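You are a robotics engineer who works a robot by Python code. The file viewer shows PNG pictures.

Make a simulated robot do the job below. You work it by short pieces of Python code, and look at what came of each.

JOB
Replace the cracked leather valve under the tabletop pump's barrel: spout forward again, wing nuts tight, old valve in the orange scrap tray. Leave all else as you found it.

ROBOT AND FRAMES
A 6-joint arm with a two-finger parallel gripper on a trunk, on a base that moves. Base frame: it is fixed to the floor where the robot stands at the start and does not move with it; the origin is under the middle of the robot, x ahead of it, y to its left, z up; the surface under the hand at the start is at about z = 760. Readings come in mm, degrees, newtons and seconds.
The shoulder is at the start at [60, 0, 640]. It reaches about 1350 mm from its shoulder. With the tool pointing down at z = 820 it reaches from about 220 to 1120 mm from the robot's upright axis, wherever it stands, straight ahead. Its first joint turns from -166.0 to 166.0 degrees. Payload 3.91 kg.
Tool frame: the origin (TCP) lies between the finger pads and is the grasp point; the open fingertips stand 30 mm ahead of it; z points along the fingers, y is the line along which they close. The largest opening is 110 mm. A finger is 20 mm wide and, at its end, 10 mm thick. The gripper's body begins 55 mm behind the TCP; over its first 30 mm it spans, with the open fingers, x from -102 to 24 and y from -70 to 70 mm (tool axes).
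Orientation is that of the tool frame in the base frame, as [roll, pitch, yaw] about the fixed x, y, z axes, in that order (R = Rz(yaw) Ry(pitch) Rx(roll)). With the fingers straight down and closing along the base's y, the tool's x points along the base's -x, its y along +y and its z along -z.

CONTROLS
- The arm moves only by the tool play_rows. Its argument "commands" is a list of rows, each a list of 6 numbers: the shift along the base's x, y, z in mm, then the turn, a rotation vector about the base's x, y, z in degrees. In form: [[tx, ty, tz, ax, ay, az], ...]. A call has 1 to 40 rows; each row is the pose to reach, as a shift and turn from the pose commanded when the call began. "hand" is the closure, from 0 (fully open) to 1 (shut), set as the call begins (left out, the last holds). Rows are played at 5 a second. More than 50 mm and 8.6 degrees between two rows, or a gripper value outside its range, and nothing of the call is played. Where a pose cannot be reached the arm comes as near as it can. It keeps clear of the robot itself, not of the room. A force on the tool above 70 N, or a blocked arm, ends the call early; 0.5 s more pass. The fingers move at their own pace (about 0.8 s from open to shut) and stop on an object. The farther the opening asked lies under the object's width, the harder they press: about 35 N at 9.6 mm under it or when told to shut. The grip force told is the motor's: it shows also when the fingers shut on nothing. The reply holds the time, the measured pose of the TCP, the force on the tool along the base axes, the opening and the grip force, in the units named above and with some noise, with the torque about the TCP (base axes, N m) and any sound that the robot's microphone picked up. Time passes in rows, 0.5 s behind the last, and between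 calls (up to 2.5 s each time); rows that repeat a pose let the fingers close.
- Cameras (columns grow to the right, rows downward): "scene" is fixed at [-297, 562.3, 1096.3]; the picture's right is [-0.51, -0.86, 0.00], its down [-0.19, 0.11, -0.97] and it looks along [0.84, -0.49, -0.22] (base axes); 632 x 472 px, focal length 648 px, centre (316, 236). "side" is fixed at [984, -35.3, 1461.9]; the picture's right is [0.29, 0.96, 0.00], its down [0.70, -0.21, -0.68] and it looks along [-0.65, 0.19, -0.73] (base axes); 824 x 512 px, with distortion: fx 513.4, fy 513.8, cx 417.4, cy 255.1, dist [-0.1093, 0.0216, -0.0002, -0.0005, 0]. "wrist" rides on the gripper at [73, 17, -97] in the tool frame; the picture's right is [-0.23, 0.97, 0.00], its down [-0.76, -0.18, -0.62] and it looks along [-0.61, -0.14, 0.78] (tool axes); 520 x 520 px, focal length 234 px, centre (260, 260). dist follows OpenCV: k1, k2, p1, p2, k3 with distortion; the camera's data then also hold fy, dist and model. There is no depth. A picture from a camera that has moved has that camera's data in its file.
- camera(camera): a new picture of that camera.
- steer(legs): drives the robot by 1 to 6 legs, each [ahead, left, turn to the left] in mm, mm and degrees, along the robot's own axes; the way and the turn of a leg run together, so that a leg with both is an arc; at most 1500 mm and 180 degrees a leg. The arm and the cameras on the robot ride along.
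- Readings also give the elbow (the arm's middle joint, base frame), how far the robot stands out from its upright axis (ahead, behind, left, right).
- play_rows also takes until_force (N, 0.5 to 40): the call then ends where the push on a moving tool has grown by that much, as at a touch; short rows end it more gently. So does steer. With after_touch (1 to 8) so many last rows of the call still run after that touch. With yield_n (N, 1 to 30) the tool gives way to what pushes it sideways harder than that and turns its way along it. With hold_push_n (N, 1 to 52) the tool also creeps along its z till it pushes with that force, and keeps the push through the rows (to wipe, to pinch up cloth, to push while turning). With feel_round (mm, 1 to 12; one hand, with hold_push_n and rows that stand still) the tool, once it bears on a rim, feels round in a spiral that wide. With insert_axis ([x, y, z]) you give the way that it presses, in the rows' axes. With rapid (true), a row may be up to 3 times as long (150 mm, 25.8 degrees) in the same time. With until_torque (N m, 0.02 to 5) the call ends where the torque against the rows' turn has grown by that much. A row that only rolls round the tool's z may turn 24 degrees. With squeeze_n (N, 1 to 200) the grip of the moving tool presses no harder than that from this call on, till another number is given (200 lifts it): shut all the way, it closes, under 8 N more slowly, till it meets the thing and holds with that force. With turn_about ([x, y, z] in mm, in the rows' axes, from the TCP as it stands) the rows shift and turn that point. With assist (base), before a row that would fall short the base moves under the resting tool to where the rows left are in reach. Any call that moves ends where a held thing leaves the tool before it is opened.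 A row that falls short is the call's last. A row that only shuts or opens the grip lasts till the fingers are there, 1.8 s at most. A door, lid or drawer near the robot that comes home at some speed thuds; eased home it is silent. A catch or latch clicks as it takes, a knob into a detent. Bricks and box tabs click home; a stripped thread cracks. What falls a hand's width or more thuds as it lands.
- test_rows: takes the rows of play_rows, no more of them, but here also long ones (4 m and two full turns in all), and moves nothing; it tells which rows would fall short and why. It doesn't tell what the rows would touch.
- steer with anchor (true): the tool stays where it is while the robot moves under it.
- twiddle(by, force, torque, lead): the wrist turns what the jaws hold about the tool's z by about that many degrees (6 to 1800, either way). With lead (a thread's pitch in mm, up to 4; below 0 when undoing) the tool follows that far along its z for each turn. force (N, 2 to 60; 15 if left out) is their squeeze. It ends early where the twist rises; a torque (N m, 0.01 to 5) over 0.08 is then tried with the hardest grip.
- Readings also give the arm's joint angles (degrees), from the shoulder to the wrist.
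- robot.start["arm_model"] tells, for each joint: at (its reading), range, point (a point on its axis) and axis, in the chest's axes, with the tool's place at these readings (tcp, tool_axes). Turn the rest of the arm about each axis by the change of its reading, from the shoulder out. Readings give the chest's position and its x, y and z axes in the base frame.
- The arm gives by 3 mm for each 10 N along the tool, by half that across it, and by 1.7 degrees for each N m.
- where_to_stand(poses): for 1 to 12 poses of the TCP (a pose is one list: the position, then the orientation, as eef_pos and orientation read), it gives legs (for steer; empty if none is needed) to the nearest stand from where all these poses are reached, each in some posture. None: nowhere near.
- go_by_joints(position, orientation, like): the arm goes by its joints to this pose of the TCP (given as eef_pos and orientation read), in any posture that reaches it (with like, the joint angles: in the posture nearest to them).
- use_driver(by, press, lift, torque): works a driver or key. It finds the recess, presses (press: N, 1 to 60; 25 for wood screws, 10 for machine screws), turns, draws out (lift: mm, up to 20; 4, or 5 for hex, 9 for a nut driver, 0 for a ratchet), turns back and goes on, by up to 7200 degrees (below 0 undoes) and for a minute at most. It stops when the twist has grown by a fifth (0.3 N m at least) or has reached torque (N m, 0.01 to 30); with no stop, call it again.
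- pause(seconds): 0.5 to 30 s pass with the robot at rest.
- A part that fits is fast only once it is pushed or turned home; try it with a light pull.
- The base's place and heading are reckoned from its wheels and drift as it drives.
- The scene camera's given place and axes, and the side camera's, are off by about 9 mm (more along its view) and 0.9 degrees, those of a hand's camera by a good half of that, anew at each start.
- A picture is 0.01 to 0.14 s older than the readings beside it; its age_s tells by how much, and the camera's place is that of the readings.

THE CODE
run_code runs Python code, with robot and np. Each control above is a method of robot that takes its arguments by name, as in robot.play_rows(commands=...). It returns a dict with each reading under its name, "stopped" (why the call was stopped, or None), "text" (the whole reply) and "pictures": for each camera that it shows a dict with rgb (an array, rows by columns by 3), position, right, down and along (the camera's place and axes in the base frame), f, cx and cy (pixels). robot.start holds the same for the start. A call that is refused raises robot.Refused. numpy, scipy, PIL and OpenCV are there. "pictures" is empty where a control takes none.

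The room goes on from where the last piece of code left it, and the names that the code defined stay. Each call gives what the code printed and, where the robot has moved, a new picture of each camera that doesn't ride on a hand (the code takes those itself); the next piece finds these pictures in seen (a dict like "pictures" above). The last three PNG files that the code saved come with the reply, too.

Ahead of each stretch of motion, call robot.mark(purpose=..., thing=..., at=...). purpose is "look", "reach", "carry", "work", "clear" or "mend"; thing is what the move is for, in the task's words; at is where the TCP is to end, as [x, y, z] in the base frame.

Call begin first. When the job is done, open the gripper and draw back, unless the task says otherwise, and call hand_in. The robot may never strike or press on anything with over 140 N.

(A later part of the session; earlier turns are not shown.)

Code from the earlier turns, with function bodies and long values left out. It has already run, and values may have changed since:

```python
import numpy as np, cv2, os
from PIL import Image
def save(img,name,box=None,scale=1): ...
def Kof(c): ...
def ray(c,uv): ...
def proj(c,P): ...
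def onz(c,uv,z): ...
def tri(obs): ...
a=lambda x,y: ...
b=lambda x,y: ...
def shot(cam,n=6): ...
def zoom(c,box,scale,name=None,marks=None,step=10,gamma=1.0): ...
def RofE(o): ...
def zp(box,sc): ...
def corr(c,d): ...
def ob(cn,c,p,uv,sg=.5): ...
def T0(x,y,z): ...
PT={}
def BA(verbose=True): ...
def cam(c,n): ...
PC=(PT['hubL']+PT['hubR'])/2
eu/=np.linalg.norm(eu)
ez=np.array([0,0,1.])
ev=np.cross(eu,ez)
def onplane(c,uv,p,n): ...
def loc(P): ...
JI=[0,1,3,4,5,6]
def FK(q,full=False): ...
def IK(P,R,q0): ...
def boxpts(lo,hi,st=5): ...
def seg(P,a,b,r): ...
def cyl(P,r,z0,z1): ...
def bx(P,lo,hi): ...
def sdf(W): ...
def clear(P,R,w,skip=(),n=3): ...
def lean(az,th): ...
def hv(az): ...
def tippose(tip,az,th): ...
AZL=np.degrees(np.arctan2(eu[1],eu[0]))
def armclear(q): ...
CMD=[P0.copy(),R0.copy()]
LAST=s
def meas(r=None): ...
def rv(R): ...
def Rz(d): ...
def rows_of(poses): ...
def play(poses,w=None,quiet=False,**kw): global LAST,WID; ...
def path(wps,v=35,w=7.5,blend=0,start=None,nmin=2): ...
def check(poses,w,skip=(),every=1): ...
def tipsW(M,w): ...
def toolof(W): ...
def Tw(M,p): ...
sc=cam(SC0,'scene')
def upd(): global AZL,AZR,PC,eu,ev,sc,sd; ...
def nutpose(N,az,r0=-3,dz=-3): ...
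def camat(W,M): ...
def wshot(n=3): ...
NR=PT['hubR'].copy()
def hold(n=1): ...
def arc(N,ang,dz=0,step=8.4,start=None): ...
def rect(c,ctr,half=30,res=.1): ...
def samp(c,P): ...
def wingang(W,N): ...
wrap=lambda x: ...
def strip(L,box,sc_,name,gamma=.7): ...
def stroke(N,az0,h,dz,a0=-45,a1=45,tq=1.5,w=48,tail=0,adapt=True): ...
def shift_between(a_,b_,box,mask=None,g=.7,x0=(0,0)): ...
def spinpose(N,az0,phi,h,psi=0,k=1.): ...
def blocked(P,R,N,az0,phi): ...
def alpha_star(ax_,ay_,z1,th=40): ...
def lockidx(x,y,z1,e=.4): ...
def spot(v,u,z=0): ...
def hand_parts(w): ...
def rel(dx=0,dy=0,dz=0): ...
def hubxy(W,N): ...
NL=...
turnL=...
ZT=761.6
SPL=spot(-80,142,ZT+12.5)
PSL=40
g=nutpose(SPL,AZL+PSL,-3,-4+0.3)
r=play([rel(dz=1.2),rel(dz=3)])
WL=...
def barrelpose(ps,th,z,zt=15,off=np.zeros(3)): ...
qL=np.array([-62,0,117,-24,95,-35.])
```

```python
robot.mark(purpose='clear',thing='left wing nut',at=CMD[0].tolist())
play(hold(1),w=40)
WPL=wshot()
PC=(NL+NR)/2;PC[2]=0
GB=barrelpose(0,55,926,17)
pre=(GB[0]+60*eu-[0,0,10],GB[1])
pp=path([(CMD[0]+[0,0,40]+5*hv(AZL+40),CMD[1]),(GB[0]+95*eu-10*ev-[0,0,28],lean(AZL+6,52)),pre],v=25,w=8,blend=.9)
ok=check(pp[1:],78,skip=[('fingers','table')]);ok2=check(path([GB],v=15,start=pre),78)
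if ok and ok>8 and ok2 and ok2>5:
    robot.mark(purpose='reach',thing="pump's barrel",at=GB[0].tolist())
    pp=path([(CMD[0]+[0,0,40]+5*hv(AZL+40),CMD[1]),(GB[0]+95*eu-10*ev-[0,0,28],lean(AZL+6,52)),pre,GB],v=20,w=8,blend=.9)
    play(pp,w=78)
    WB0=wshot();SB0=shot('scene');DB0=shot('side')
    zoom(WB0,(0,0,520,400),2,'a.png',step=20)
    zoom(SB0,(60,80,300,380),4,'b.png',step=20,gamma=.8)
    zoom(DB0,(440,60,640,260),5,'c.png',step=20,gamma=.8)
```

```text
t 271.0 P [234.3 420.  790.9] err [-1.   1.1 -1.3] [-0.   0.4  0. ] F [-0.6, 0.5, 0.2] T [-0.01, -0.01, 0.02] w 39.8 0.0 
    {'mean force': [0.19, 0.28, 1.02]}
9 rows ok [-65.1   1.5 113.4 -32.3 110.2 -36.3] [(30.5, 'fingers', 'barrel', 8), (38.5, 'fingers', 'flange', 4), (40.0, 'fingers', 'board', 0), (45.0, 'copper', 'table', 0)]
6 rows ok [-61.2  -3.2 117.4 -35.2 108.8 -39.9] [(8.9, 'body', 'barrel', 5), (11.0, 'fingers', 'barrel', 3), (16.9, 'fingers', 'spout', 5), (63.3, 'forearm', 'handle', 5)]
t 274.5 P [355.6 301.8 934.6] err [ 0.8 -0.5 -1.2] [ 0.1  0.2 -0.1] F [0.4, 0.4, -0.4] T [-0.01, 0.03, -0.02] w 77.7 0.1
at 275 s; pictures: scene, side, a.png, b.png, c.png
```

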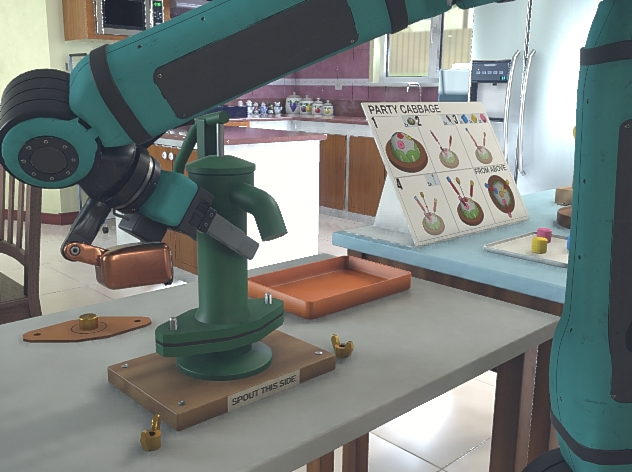

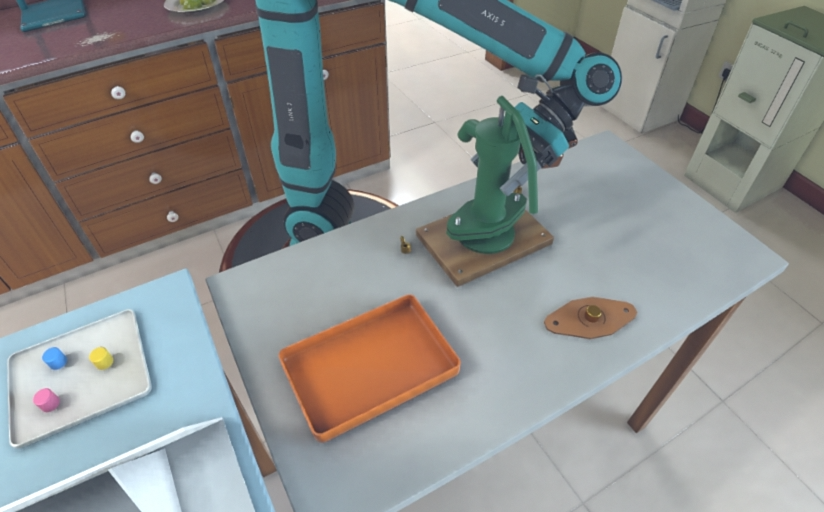

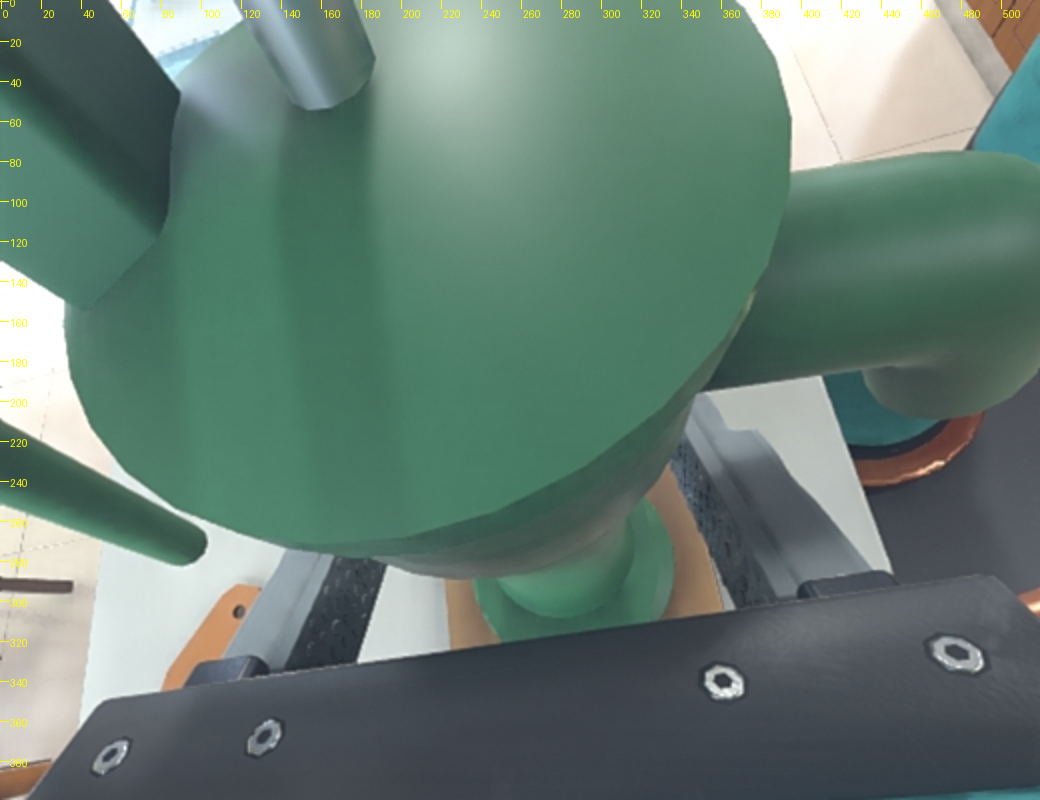

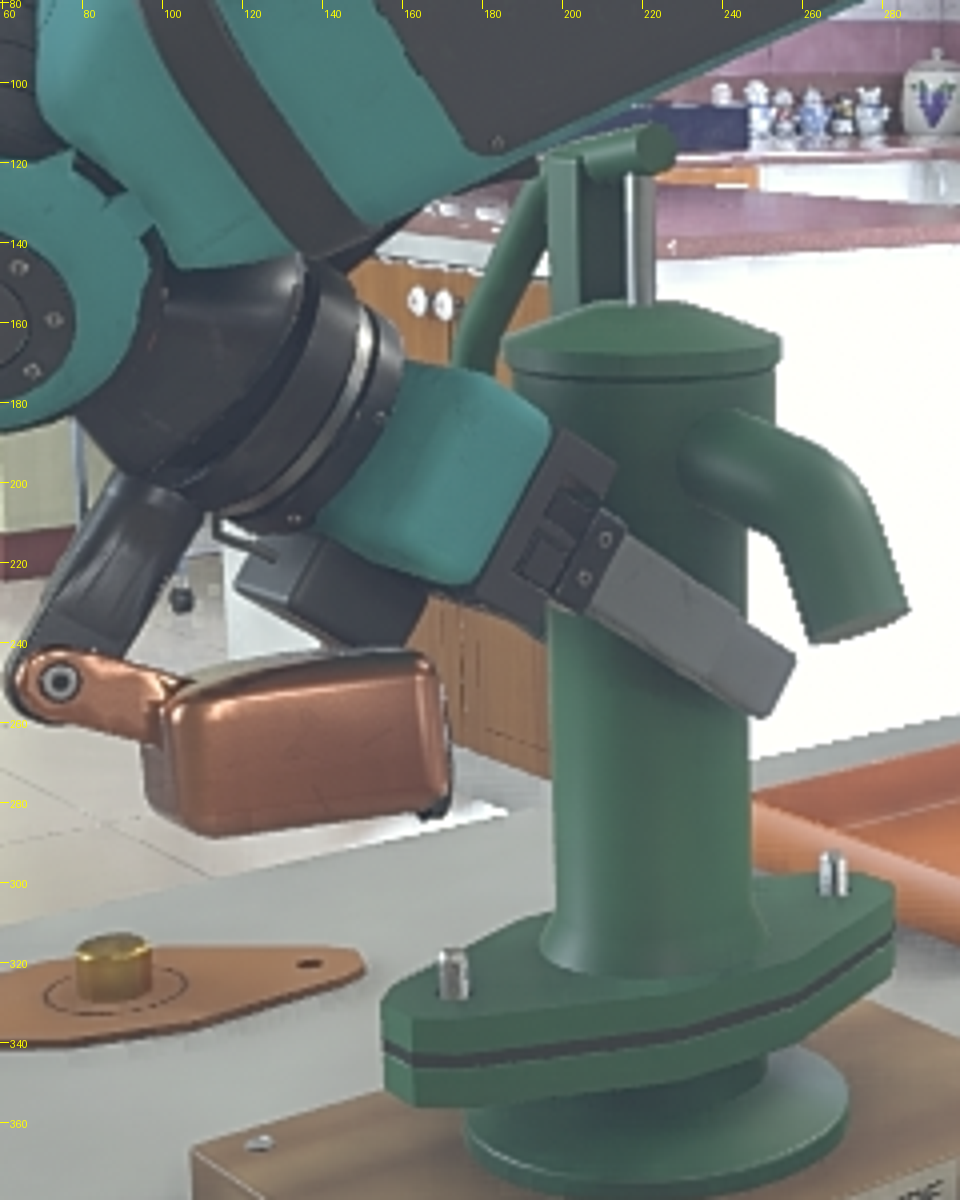

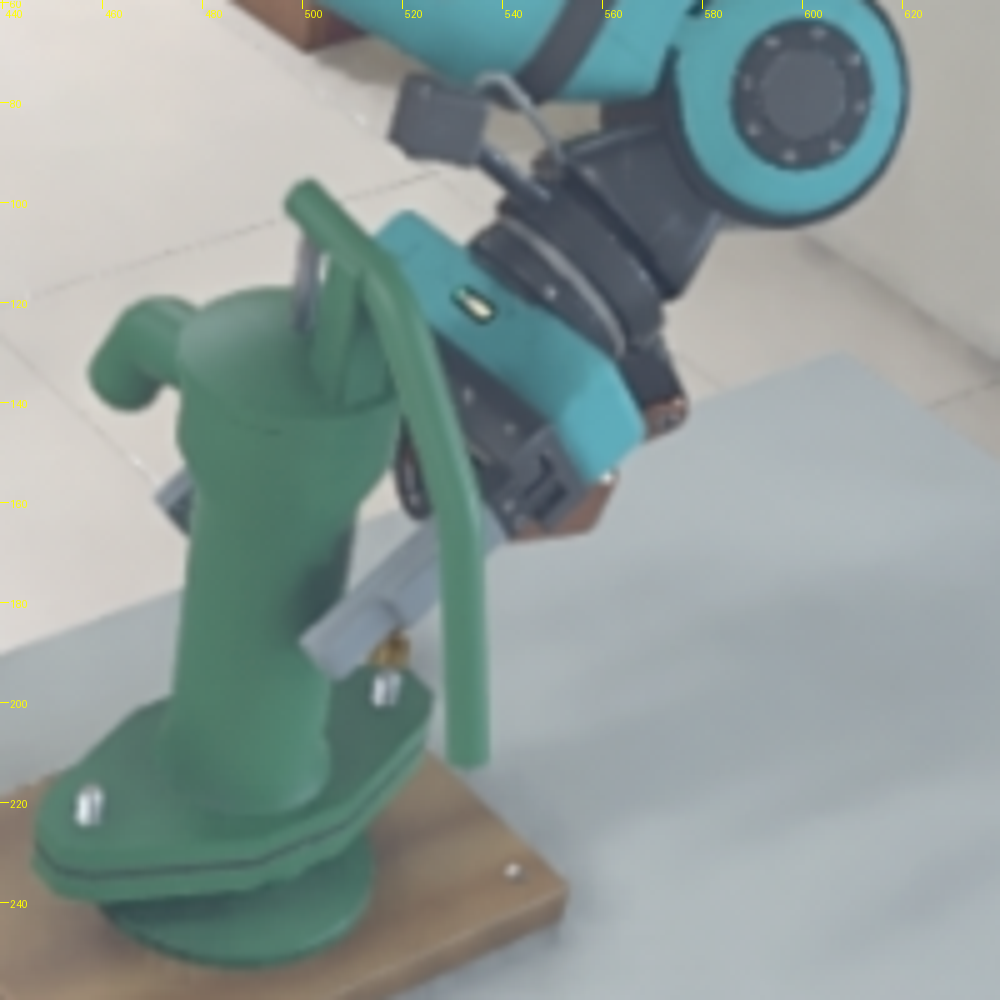

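```python
PARK=spot(10,240);PARKROT=25
def moved(pose,to,rot,dz): return (to+Rz(rot)@(pose[0]-PC)+[0,0,dz],Rz(rot)@pose[1])
play(hold(2),w=0)
WB1=wshot();SB1=shot('scene');DB1=shot('side')
robot.mark(purpose='carry',thing="pump's barrel",at=moved(GB,PARK,PARKROT,-65)[0].tolist())
r=play([rel(dz=2),rel(dz=6),rel(dz=12),rel(dz=16)])
WB2=wshot();SB2=shot('scene');DB2=shot('side')
zoom(WB2,(0,0,520,400),2,'a.png',step=20)
zoom(SB2,(140,250,300,380),7,'b.png',gamma=.8)
with np.printoptions(precision=2):
    for a_,b_ in((WB0,WB1),(WB1,WB2)): print(shift_between(a_,b_,(120,10,195,62)),shift_between(a_,b_,(245,295,320,312)))
```

```text
t 275.3 P [355.5 301.7 934.6] err [ 0.7 -0.6 -1.2] [ 0.1  0.2 -0.1] F [-2.5, 0.0, 0.8] T [0.06, -0.02, 0.01] w 56.0 35.2 
    {'mean force': [-1.72, -0.09, 0.33]}
t 276.7 P [354.2 303.2 950. ] err [-0.6  0.9 -1.8] [ 0.4  0.3 -0.1] F [0.4, -0.4, -15.9] T [0.24, 0.01, 0.0] w 56.0 35.1 
[-3.53  0.82  1.06] [-0.43  0.16  1.06]
[-0.12  0.28  0.96] [-0.03  0.1   0.96]
at 277 s; pictures: scene, side, a.png, b.png
```

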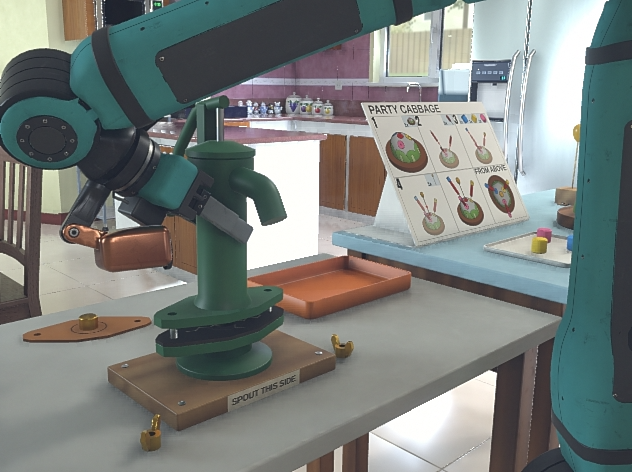

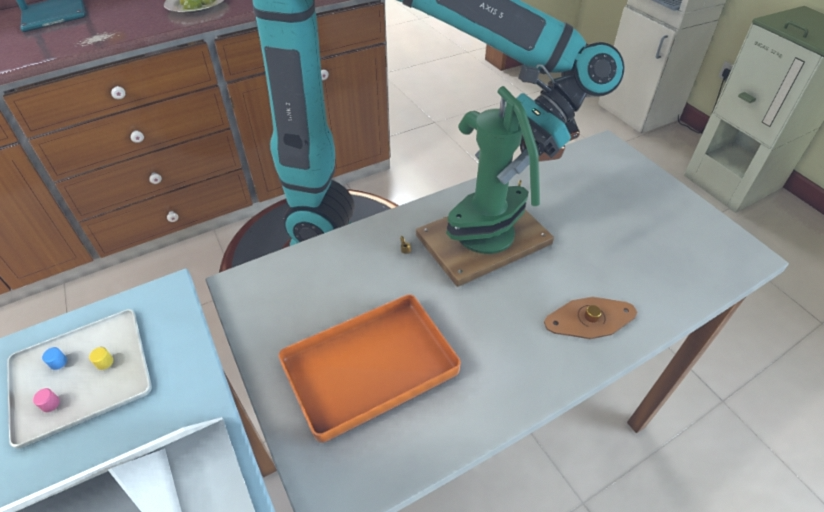

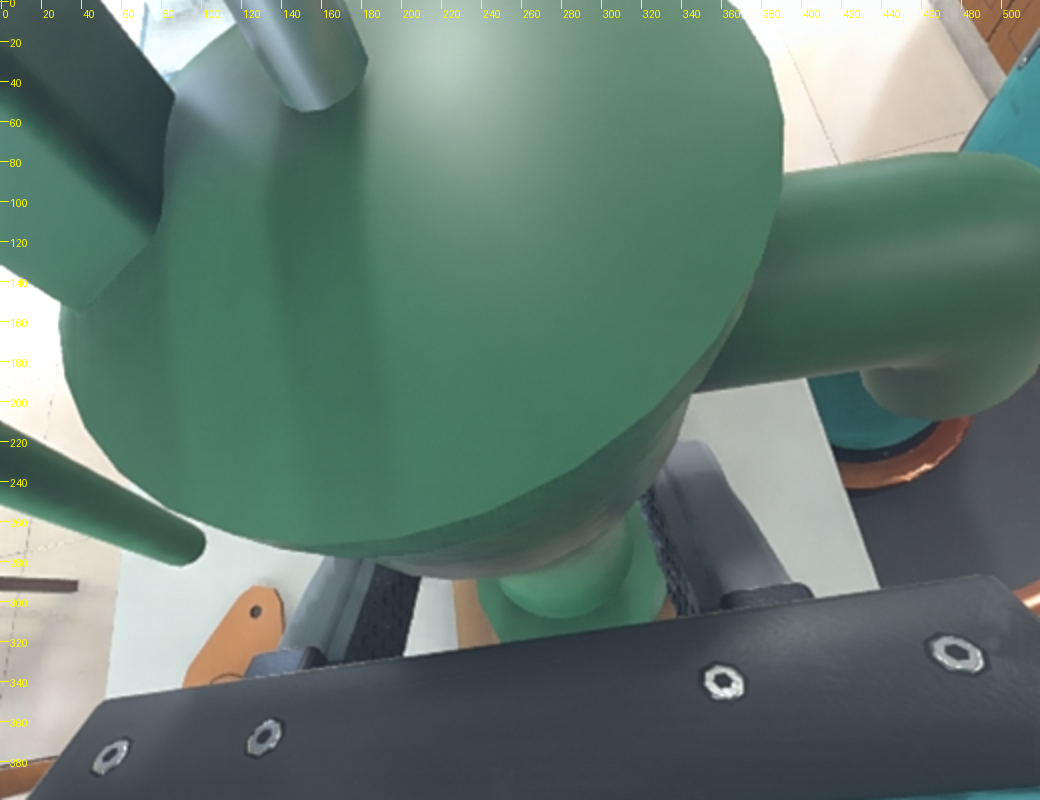

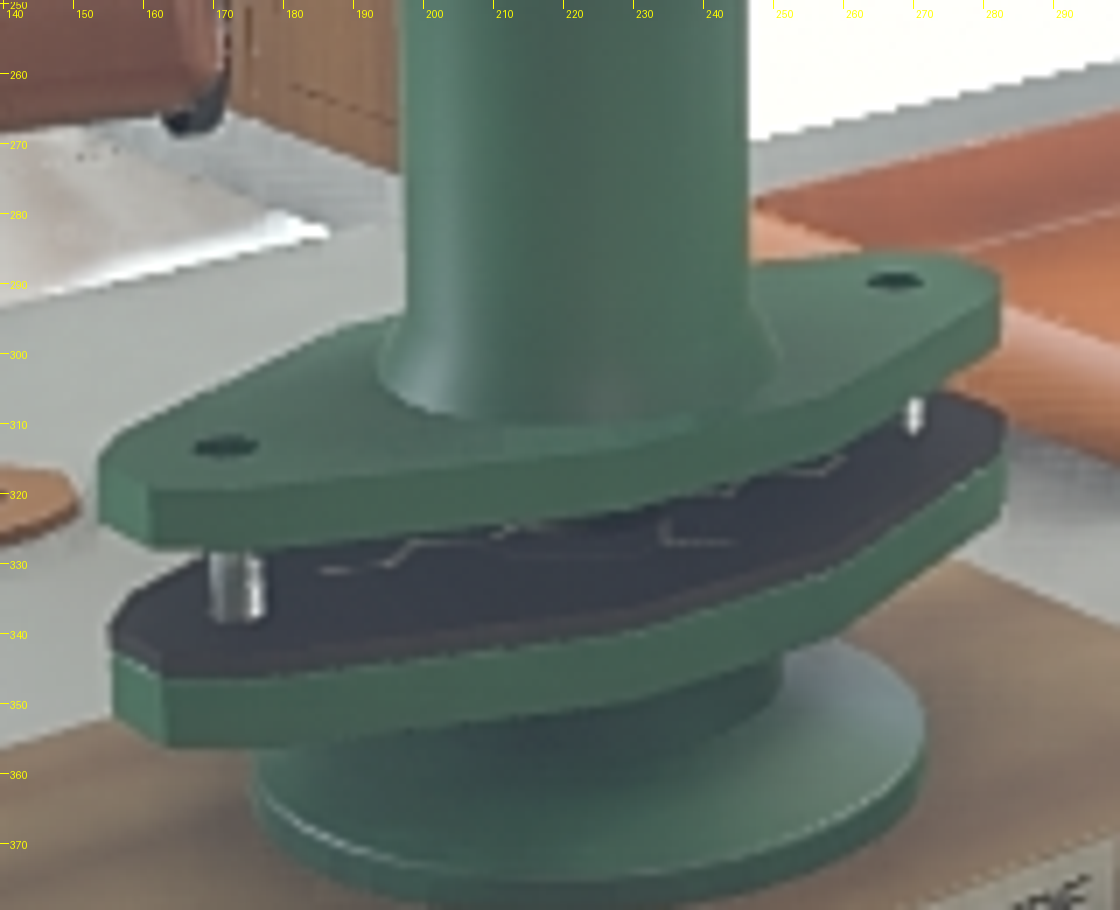

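```python
pp=[moved(GB,PC,0,z) for z in(19,24,31)]
pp+=path([moved(GB,PC,0,42),moved(GB,spot(0,165),19,42),moved(GB,spot(10,235),25,10),moved(GB,PARK,25,-56)],v=20,w=5,blend=.8,start=pp[-1])+[moved(GB,PARK,25,-61),moved(GB,PARK,25,-64)]
q=np.array(LAST['joint angles'])[JI]
fl=np.array([(v,u,828) for v,u in[(-12,-80),(12,-80),(-12,80),(12,80),(40,0),(-40,0),(0,0),(0,-40),(0,40)]]);flW=PC+np.outer(fl[:,0],ev)+np.outer(fl[:,1],eu)+np.outer(fl[:,2],ez);flT=(flW-GB[0])@GB[1]
o=[]
for P,R in pp:
    q,e=IK(P,R,q);Wf=flT@R.T+P;o.append((round(q[4]),round(min(loc(w)[1] for w in Wf)),round(Wf[0,2])))
print(o);t=robot.test_rows(commands=rows_of(pp))['text'];print(t)
if 'every row' in t and max(x[0] for x in o)<115:
    play(pp)
    WB3=wshot();SB3=shot('scene');DB3=shot('side')
    with np.printoptions(precision=2): print(shift_between(WB2,WB3,(120,10,195,62)),shift_between(WB2,WB3,(245,295,320,312)))
    zoom(DB3,(430,100,680,300),5,'a.png',step=20,gamma=.8)
    zoom(SB3,(140,270,300,380),7,'b.png',gamma=.7)
```

```text
[(111, -80, 847), (111, -80, 852), (112, -80, 859), (112, -79, 866), (112, -65, 870), (112, -47, 870), (112, -28, 870), (112, -9, 870), (111, 10, 870), (111, 30, 870), (111, 49, 870), (110, 69, 870), (110, 88, 867), (109, 106, 861), (108, 124, 853), (107, 142, 845), (106, 155, 834), (105, 159, 817), (104, 160, 798), (102, 162, 781), (102, 162, 772), (101, 162, 767), (101, 162, 764)]
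every row is in reach
t 281.8 P [305.6 535.5 868.9] err [ 0.  -0.4 -2.9] [-0.   0.  -0.2] F [0.2, -0.2, -16.3] T [0.26, 0.1, -0.01] w 56.0 34.5 
[-1.25 -0.21  1.29] [-4.35 -3.66  1.01]
at 282 s; pictures: scene, side, a.png, b.png
```

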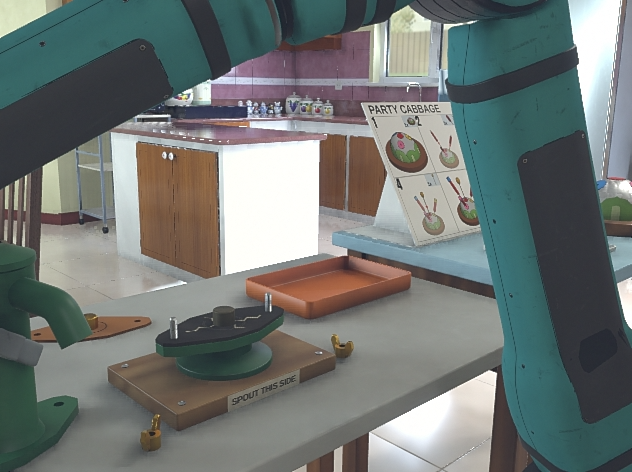

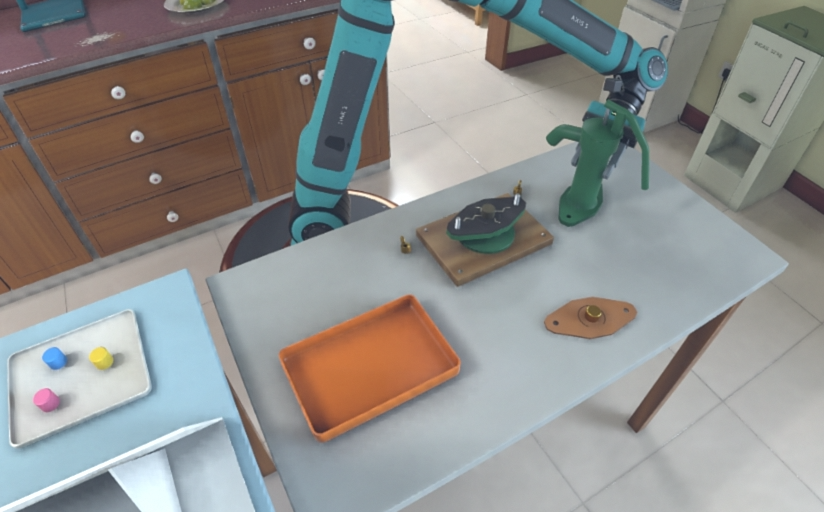

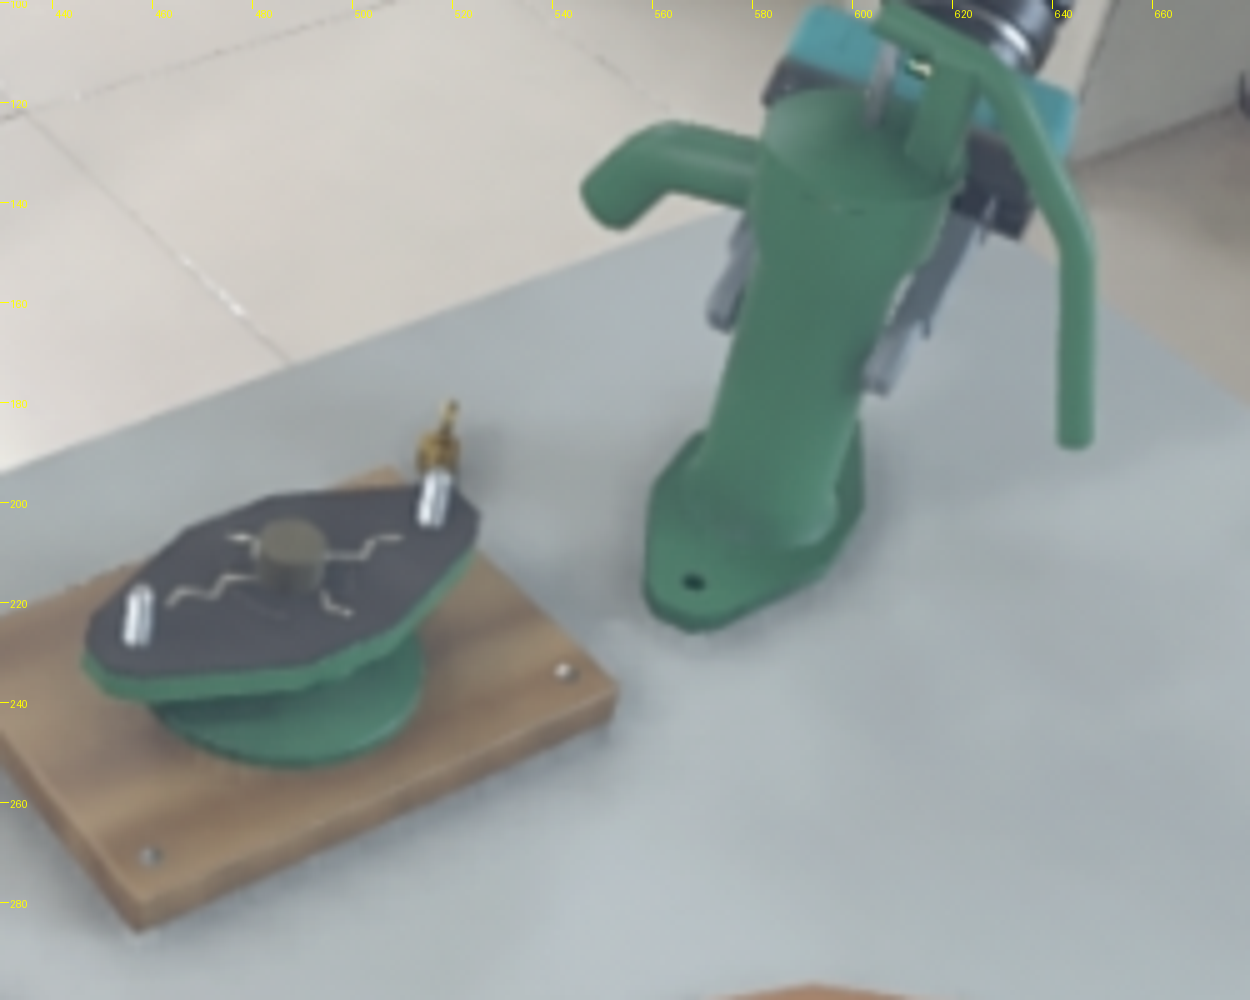

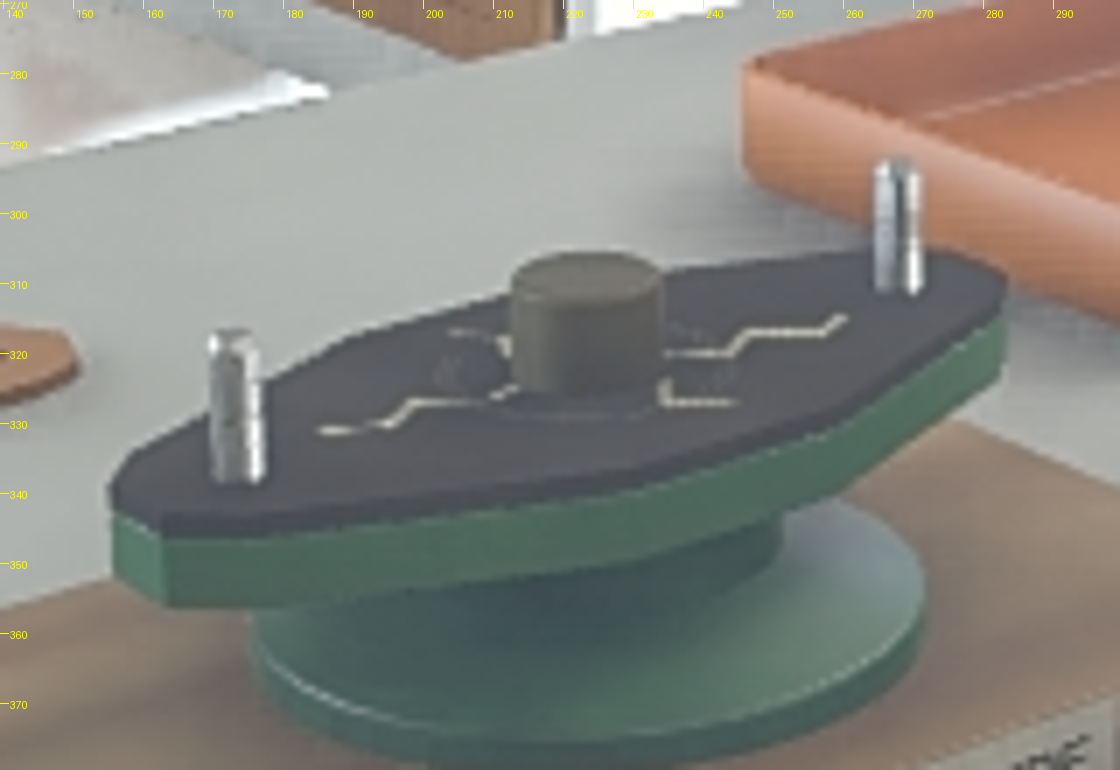

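```python
r=play([rel(dz=-1.6),rel(dz=-3)])
for i in range(3):
    f=r['contact_force'][2]
    if f>-7: break
    r=play([rel(dz=-1.8)])
PUT_B=(CMD[0].copy(),CMD[1].copy());print(PUT_B[0][2]-GB[0][2])
WB4=wshot()
o=Image.new('RGB',(1560,400))
for i,W in enumerate((WB2,WB3,WB4)): o.paste(zoom(W,(0,0,520,400),1,step=40),(520*i,0))
o.save('a.png')
A=zp((140,270),7)
for n,uv,base in[('studL top',A(233,334),NL),('studL bot',A(238,478),NL),('studR top',A(897,162),NR),('studR bot',A(898,290),NR),('w top',A(586,276),PC)]:
    nn=base-sc['position'];nn[2]=0;print(n,onplane(sc,uv,base,nn),base)
print(PT['nvL'],PT['nvR'],PT['nvW'])
```

```text
t 282.3 P [304.3 535.3 868.8] err [-1.3 -0.6  0. ] [-0.1  0.1 -0.2] F [0.2, 0.0, -12.0] T [0.18, 0.03, 0.03] w 56.0 35.2 
t 282.7 P [304.3 535.2 868.8] err [-1.3 -0.7  1.8] [-0.1 -0.  -0.2] F [0.6, -0.1, -5.3] T [-0.17, -0.16, 0.15] w 56.0 34.8 
-68.79999999999995
studL top [343.  352.8 850.1] [342.9 352.8 850.6]
studL bot [343.  352.9 826.6] [342.9 352.8 850.6]
studR top [373.  224.9 849.6] [372.9 224.8 850.5]
studR bot [373.  224.8 826.3] [372.9 224.8 850.5]
w top [357.9 288.8 844.2] [357.9 288.8   0. ]
[589.6 461.7 766.1] [577.2 330.6 766.1] [583.  396.4 782.5]
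at 283 s; pictures: scene, side, a.png
```

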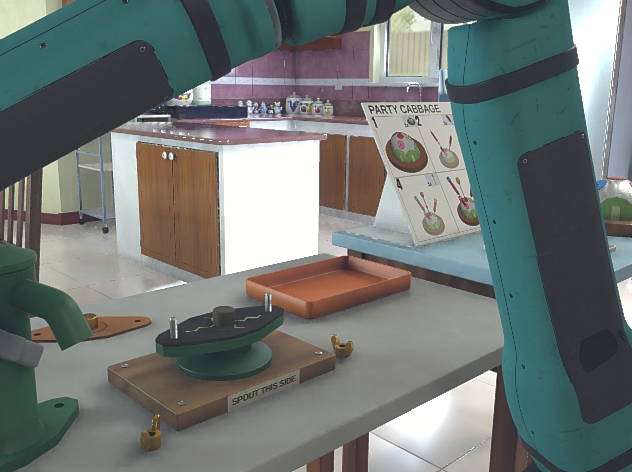

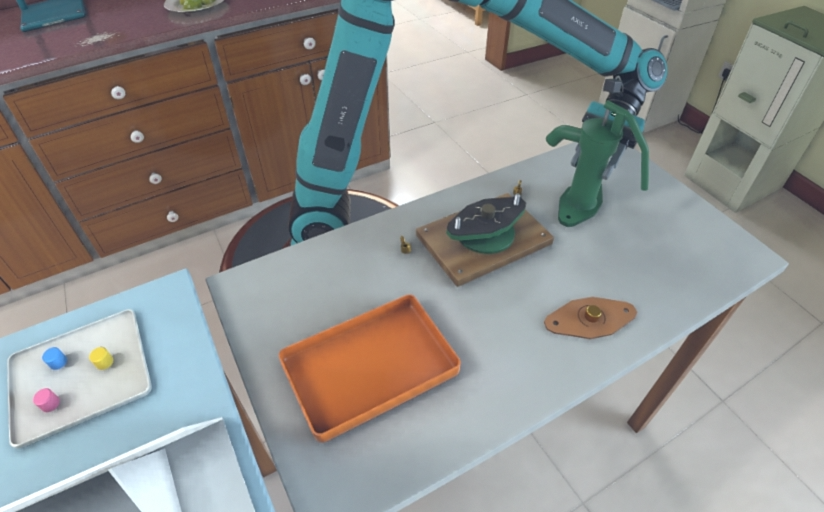

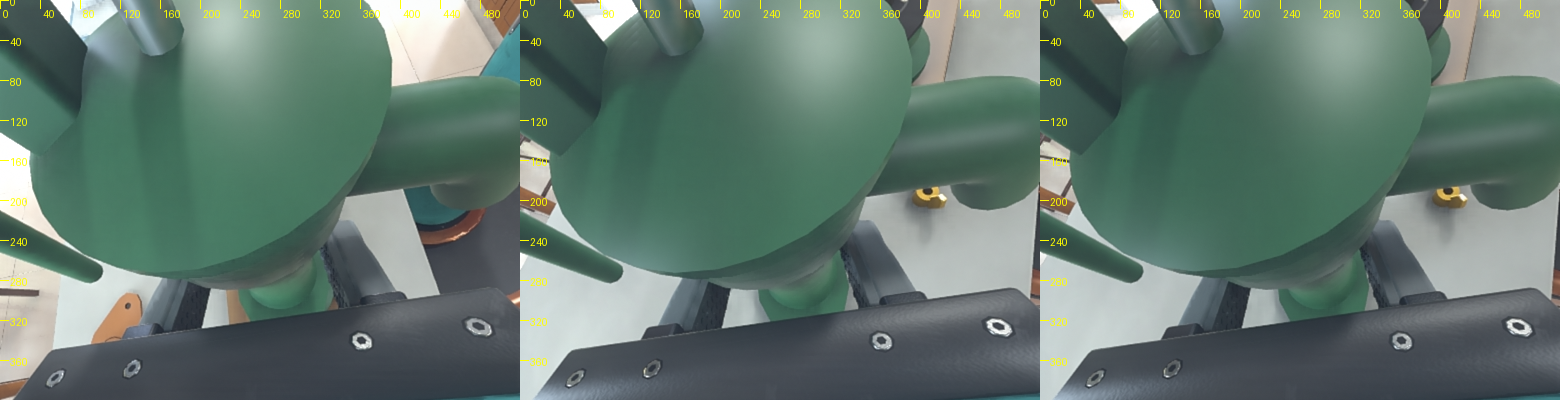

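```python
BPOS=[PARK,25]
def sdf(W):
    L=np.c_[(W-PC)@ev,(W-PC)@eu,W[:,2]]
    W2=(W-BPOS[0])@Rz(BPOS[1])+[0,0,65.5 if BPOS[1] else 0];P=np.c_[W2@ev,W2@eu,W2[:,2]-1.5]
    t0=loc(PT['trFR']);t1=loc(PT['trBL'])
    return dict(barrel=np.min([cyl(P,28,836,1016),cyl(P,32,836,840),cyl(P,32,956,1010),cyl(P,35.5,963,1000),cyl(P,38,999,1007)],0),
     spout=np.min([seg(P,(-29,0,977),(-73,0,975),14),seg(P,(-73,0,975),(-90,0,947),14)],0),
     handle=np.min([seg(P,(-8,0,1058),(42,0,1050),8),seg(P,(42,0,1050),(87,0,999),7),seg(P,(87,0,999),(110,0,919),7),seg(P,(26,0,1005),(26,0,1050),11),seg(P,(0,0,1005),(0,0,1050),4)],0),
     flange=bx(P,(-42,-81,826),(42,81,836)),base=bx(L,(-42,-81,812),(42,81,823.5)),board=bx(L,(-74,-108,700),(74,108,780)),table=W[:,2]-762,tray=bx(L,(t0[0],t0[1],700),(t1[0],t1[1],790)))
AZV=AZL-90
GV=tippose(PC+[0,0,829.5],AZV,0)
hb_=hv(AZL+25)
wps=[(CMD[0]+62*hb_+[0,0,8],CMD[1]),tippose(PARK+85*hb_+[0,0,940],AZL+18,42),tippose(PARK+55*hb_+[0,0,1040],AZL-10,25),tippose(spot(5,170,1040),AZL-50,10),tippose(spot(0,20,930),AZV+5,0),(GV[0]+[0,0,32],GV[1])]
pp=path(wps,v=32,w=8,blend=1.);ok=check(pp[2:],78)
if ok and ok>10:
    robot.mark(purpose='clear',thing="pump's barrel",at=wps[0][0].tolist())
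    play(hold(1),w=78)
    WB5=wshot();SB5=shot('scene');DB5=shot('side')
    robot.mark(purpose='reach',thing="old valve",at=GV[0].tolist())
    play(pp)
    WV0=wshot();SV0=shot('scene');DV0=shot('side')
    zoom(WV0,(60,40,460,330),3,'a.png',marks=proj(cam(WV0,'wrist'),[NL-[0,0,.5],NR-[0,0,.5],PC+[0,0,844]]+[PT[k] for k in PT if k[:2] in('sc','bd')]),step=20,gamma=.7)
```

```text
22 rows ok [-44.2 -16.2 124.3  -0.   71.8  31.3] [(31.0, 'fingers', 'barrel', 0), (35.3, 'fingers', 'handle', 5), (38.0, 'fingers', 'base', 21), (44.2, 'fingers', 'spout', 0)]
t 284.3 P [305.1 535.1 868.9] err [-0.5 -0.8  1.9] [-0.2 -0.  -0.2] F [0.0, -0.4, -1.0] T [-0.01, 0.0, -0.02] w 77.8 0.1 
    {'mean force': [0.21, 0.13, -4.17]}
t 289.7 P [358.  288.3 889.6] err [ 0.1 -0.5 -1.9] [0.1 0.  0.1] F [-0.4, -0.8, -1.3] T [-0.03, -0.01, -0.01] w 77.8 0.1
at 290 s; pictures: scene, side, a.png
```

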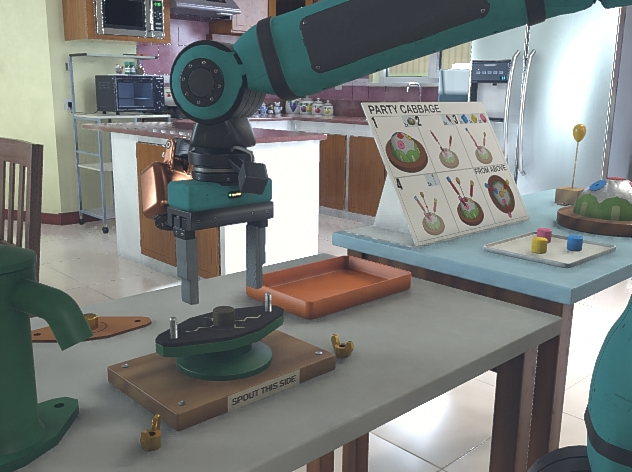

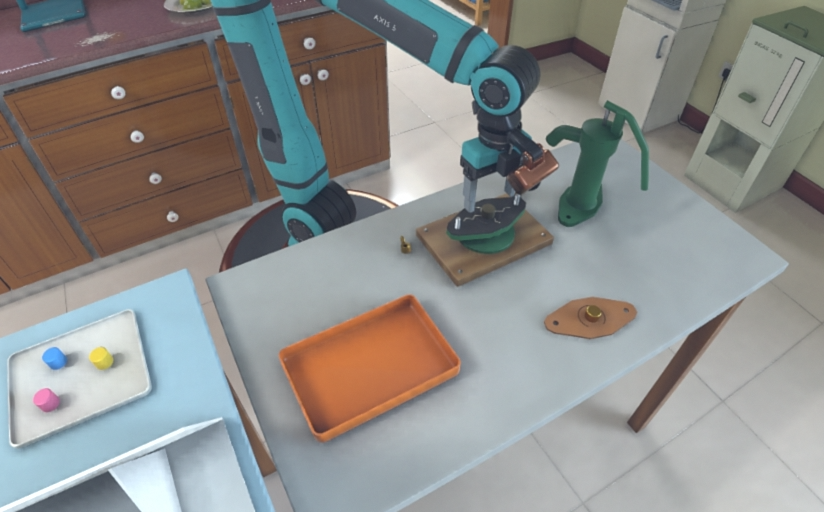

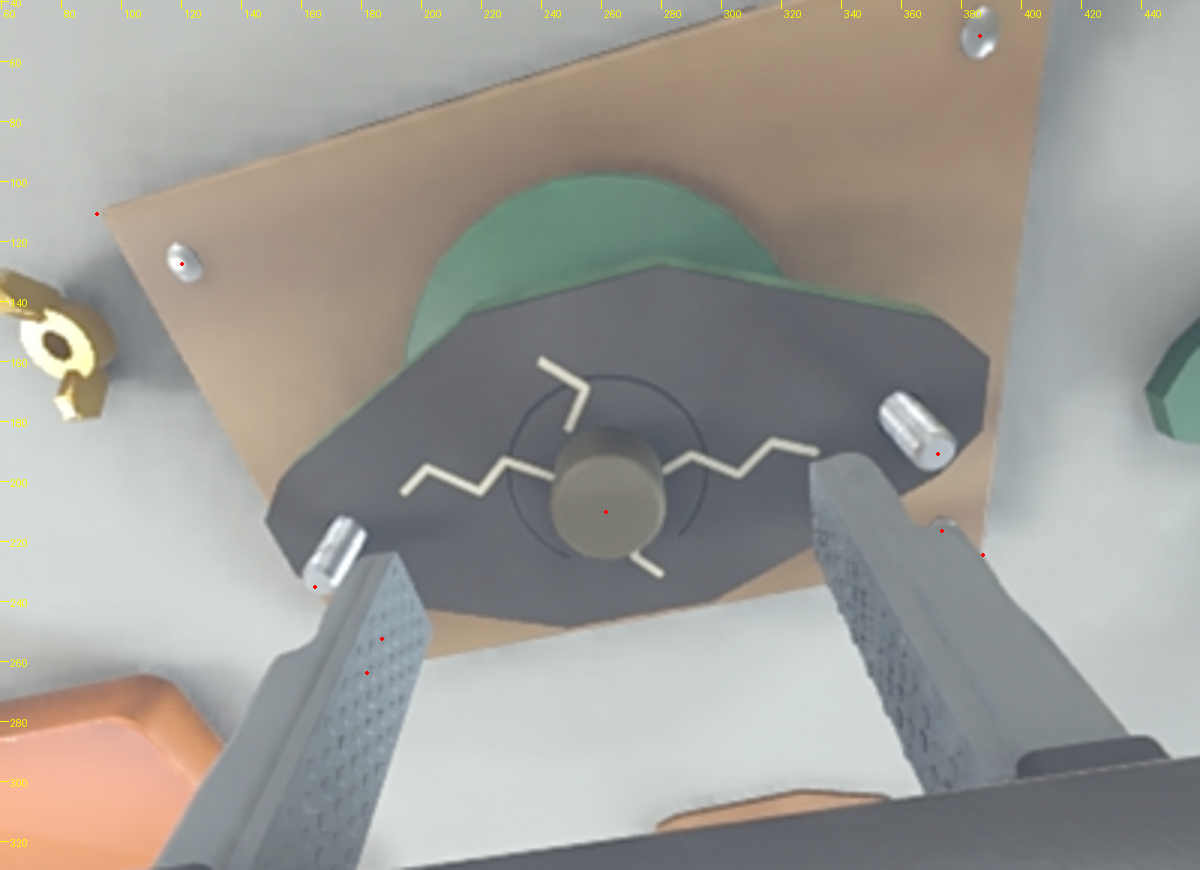

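```python
C=zp((60,40),3);wc=onz(cam(WV0,'wrist'),C(608.5,507),844);print(wc,PC)
GV=tippose([wc[0],wc[1],829.5],AZV,0)
play(path([GV],v=14),w=40)
WV1=wshot()
r=play(hold(2),w=0)
WV2=wshot()
TRC=(PT['trFL']+PT['trBR']+PT['trFR']+PT['trBL'])/4;print(TRC)
GT=tippose([TRC[0],TRC[1],762+2+6+2],AZV,0)
robot.mark(purpose='carry',thing="old valve",at=GT[0].tolist())
if 20<r['grip_width']<28:
    r=play([rel(dz=z) for z in(2,7,14,22,28)])
    WV3=wshot();SV3=shot('scene');DV3=shot('side')
    zoom(WV3,(120,110,420,290),5,'a.png',marks=proj(cam(WV3,'wrist'),[NL-[0,0,.5],NR-[0,0,.5]]),step=20,gamma=.7)
    zoom(SV3,(140,250,300,380),7,'b.png',gamma=.7)
zoom(WV1,(120,110,420,290),5,'c.png',marks=proj(cam(WV1,'wrist'),[NL-[0,0,.5],NR-[0,0,.5],NL-[0,0,24],NR-[0,0,24]]),step=20,gamma=.7)
```

```text
[356.8 289.3 844. ] [357.9 288.8   0. ]
t 291.0 P [356.2 288.6 857. ] err [-0.6 -0.7 -2.5] [0.1 0.1 0.1] F [0.8, -0.3, -0.8] T [0.02, 0.02, 0.03] w 40.1 0.0 
t 291.7 P [356.6 288.3 857. ] err [-0.2 -1.  -2.5] [-0.   0.1  0.1] F [0.0, 0.1, 0.6] T [-0.08, -0.02, -0.04] w 23.6 34.7 
    {'mean force': [0.01, 0.04, 0.42]}
[570.6  13.7 791.5]
t 293.1 P [356.6 288.5 886.7] err [-0.2 -0.8 -0.8] [0.1 0.1 0.1] F [-0.9, -0.1, -1.1] T [-0.01, 0.02, 0.05] w 23.6 34.7
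at 293 s; pictures: scene, side, a.png, b.png, c.png
```

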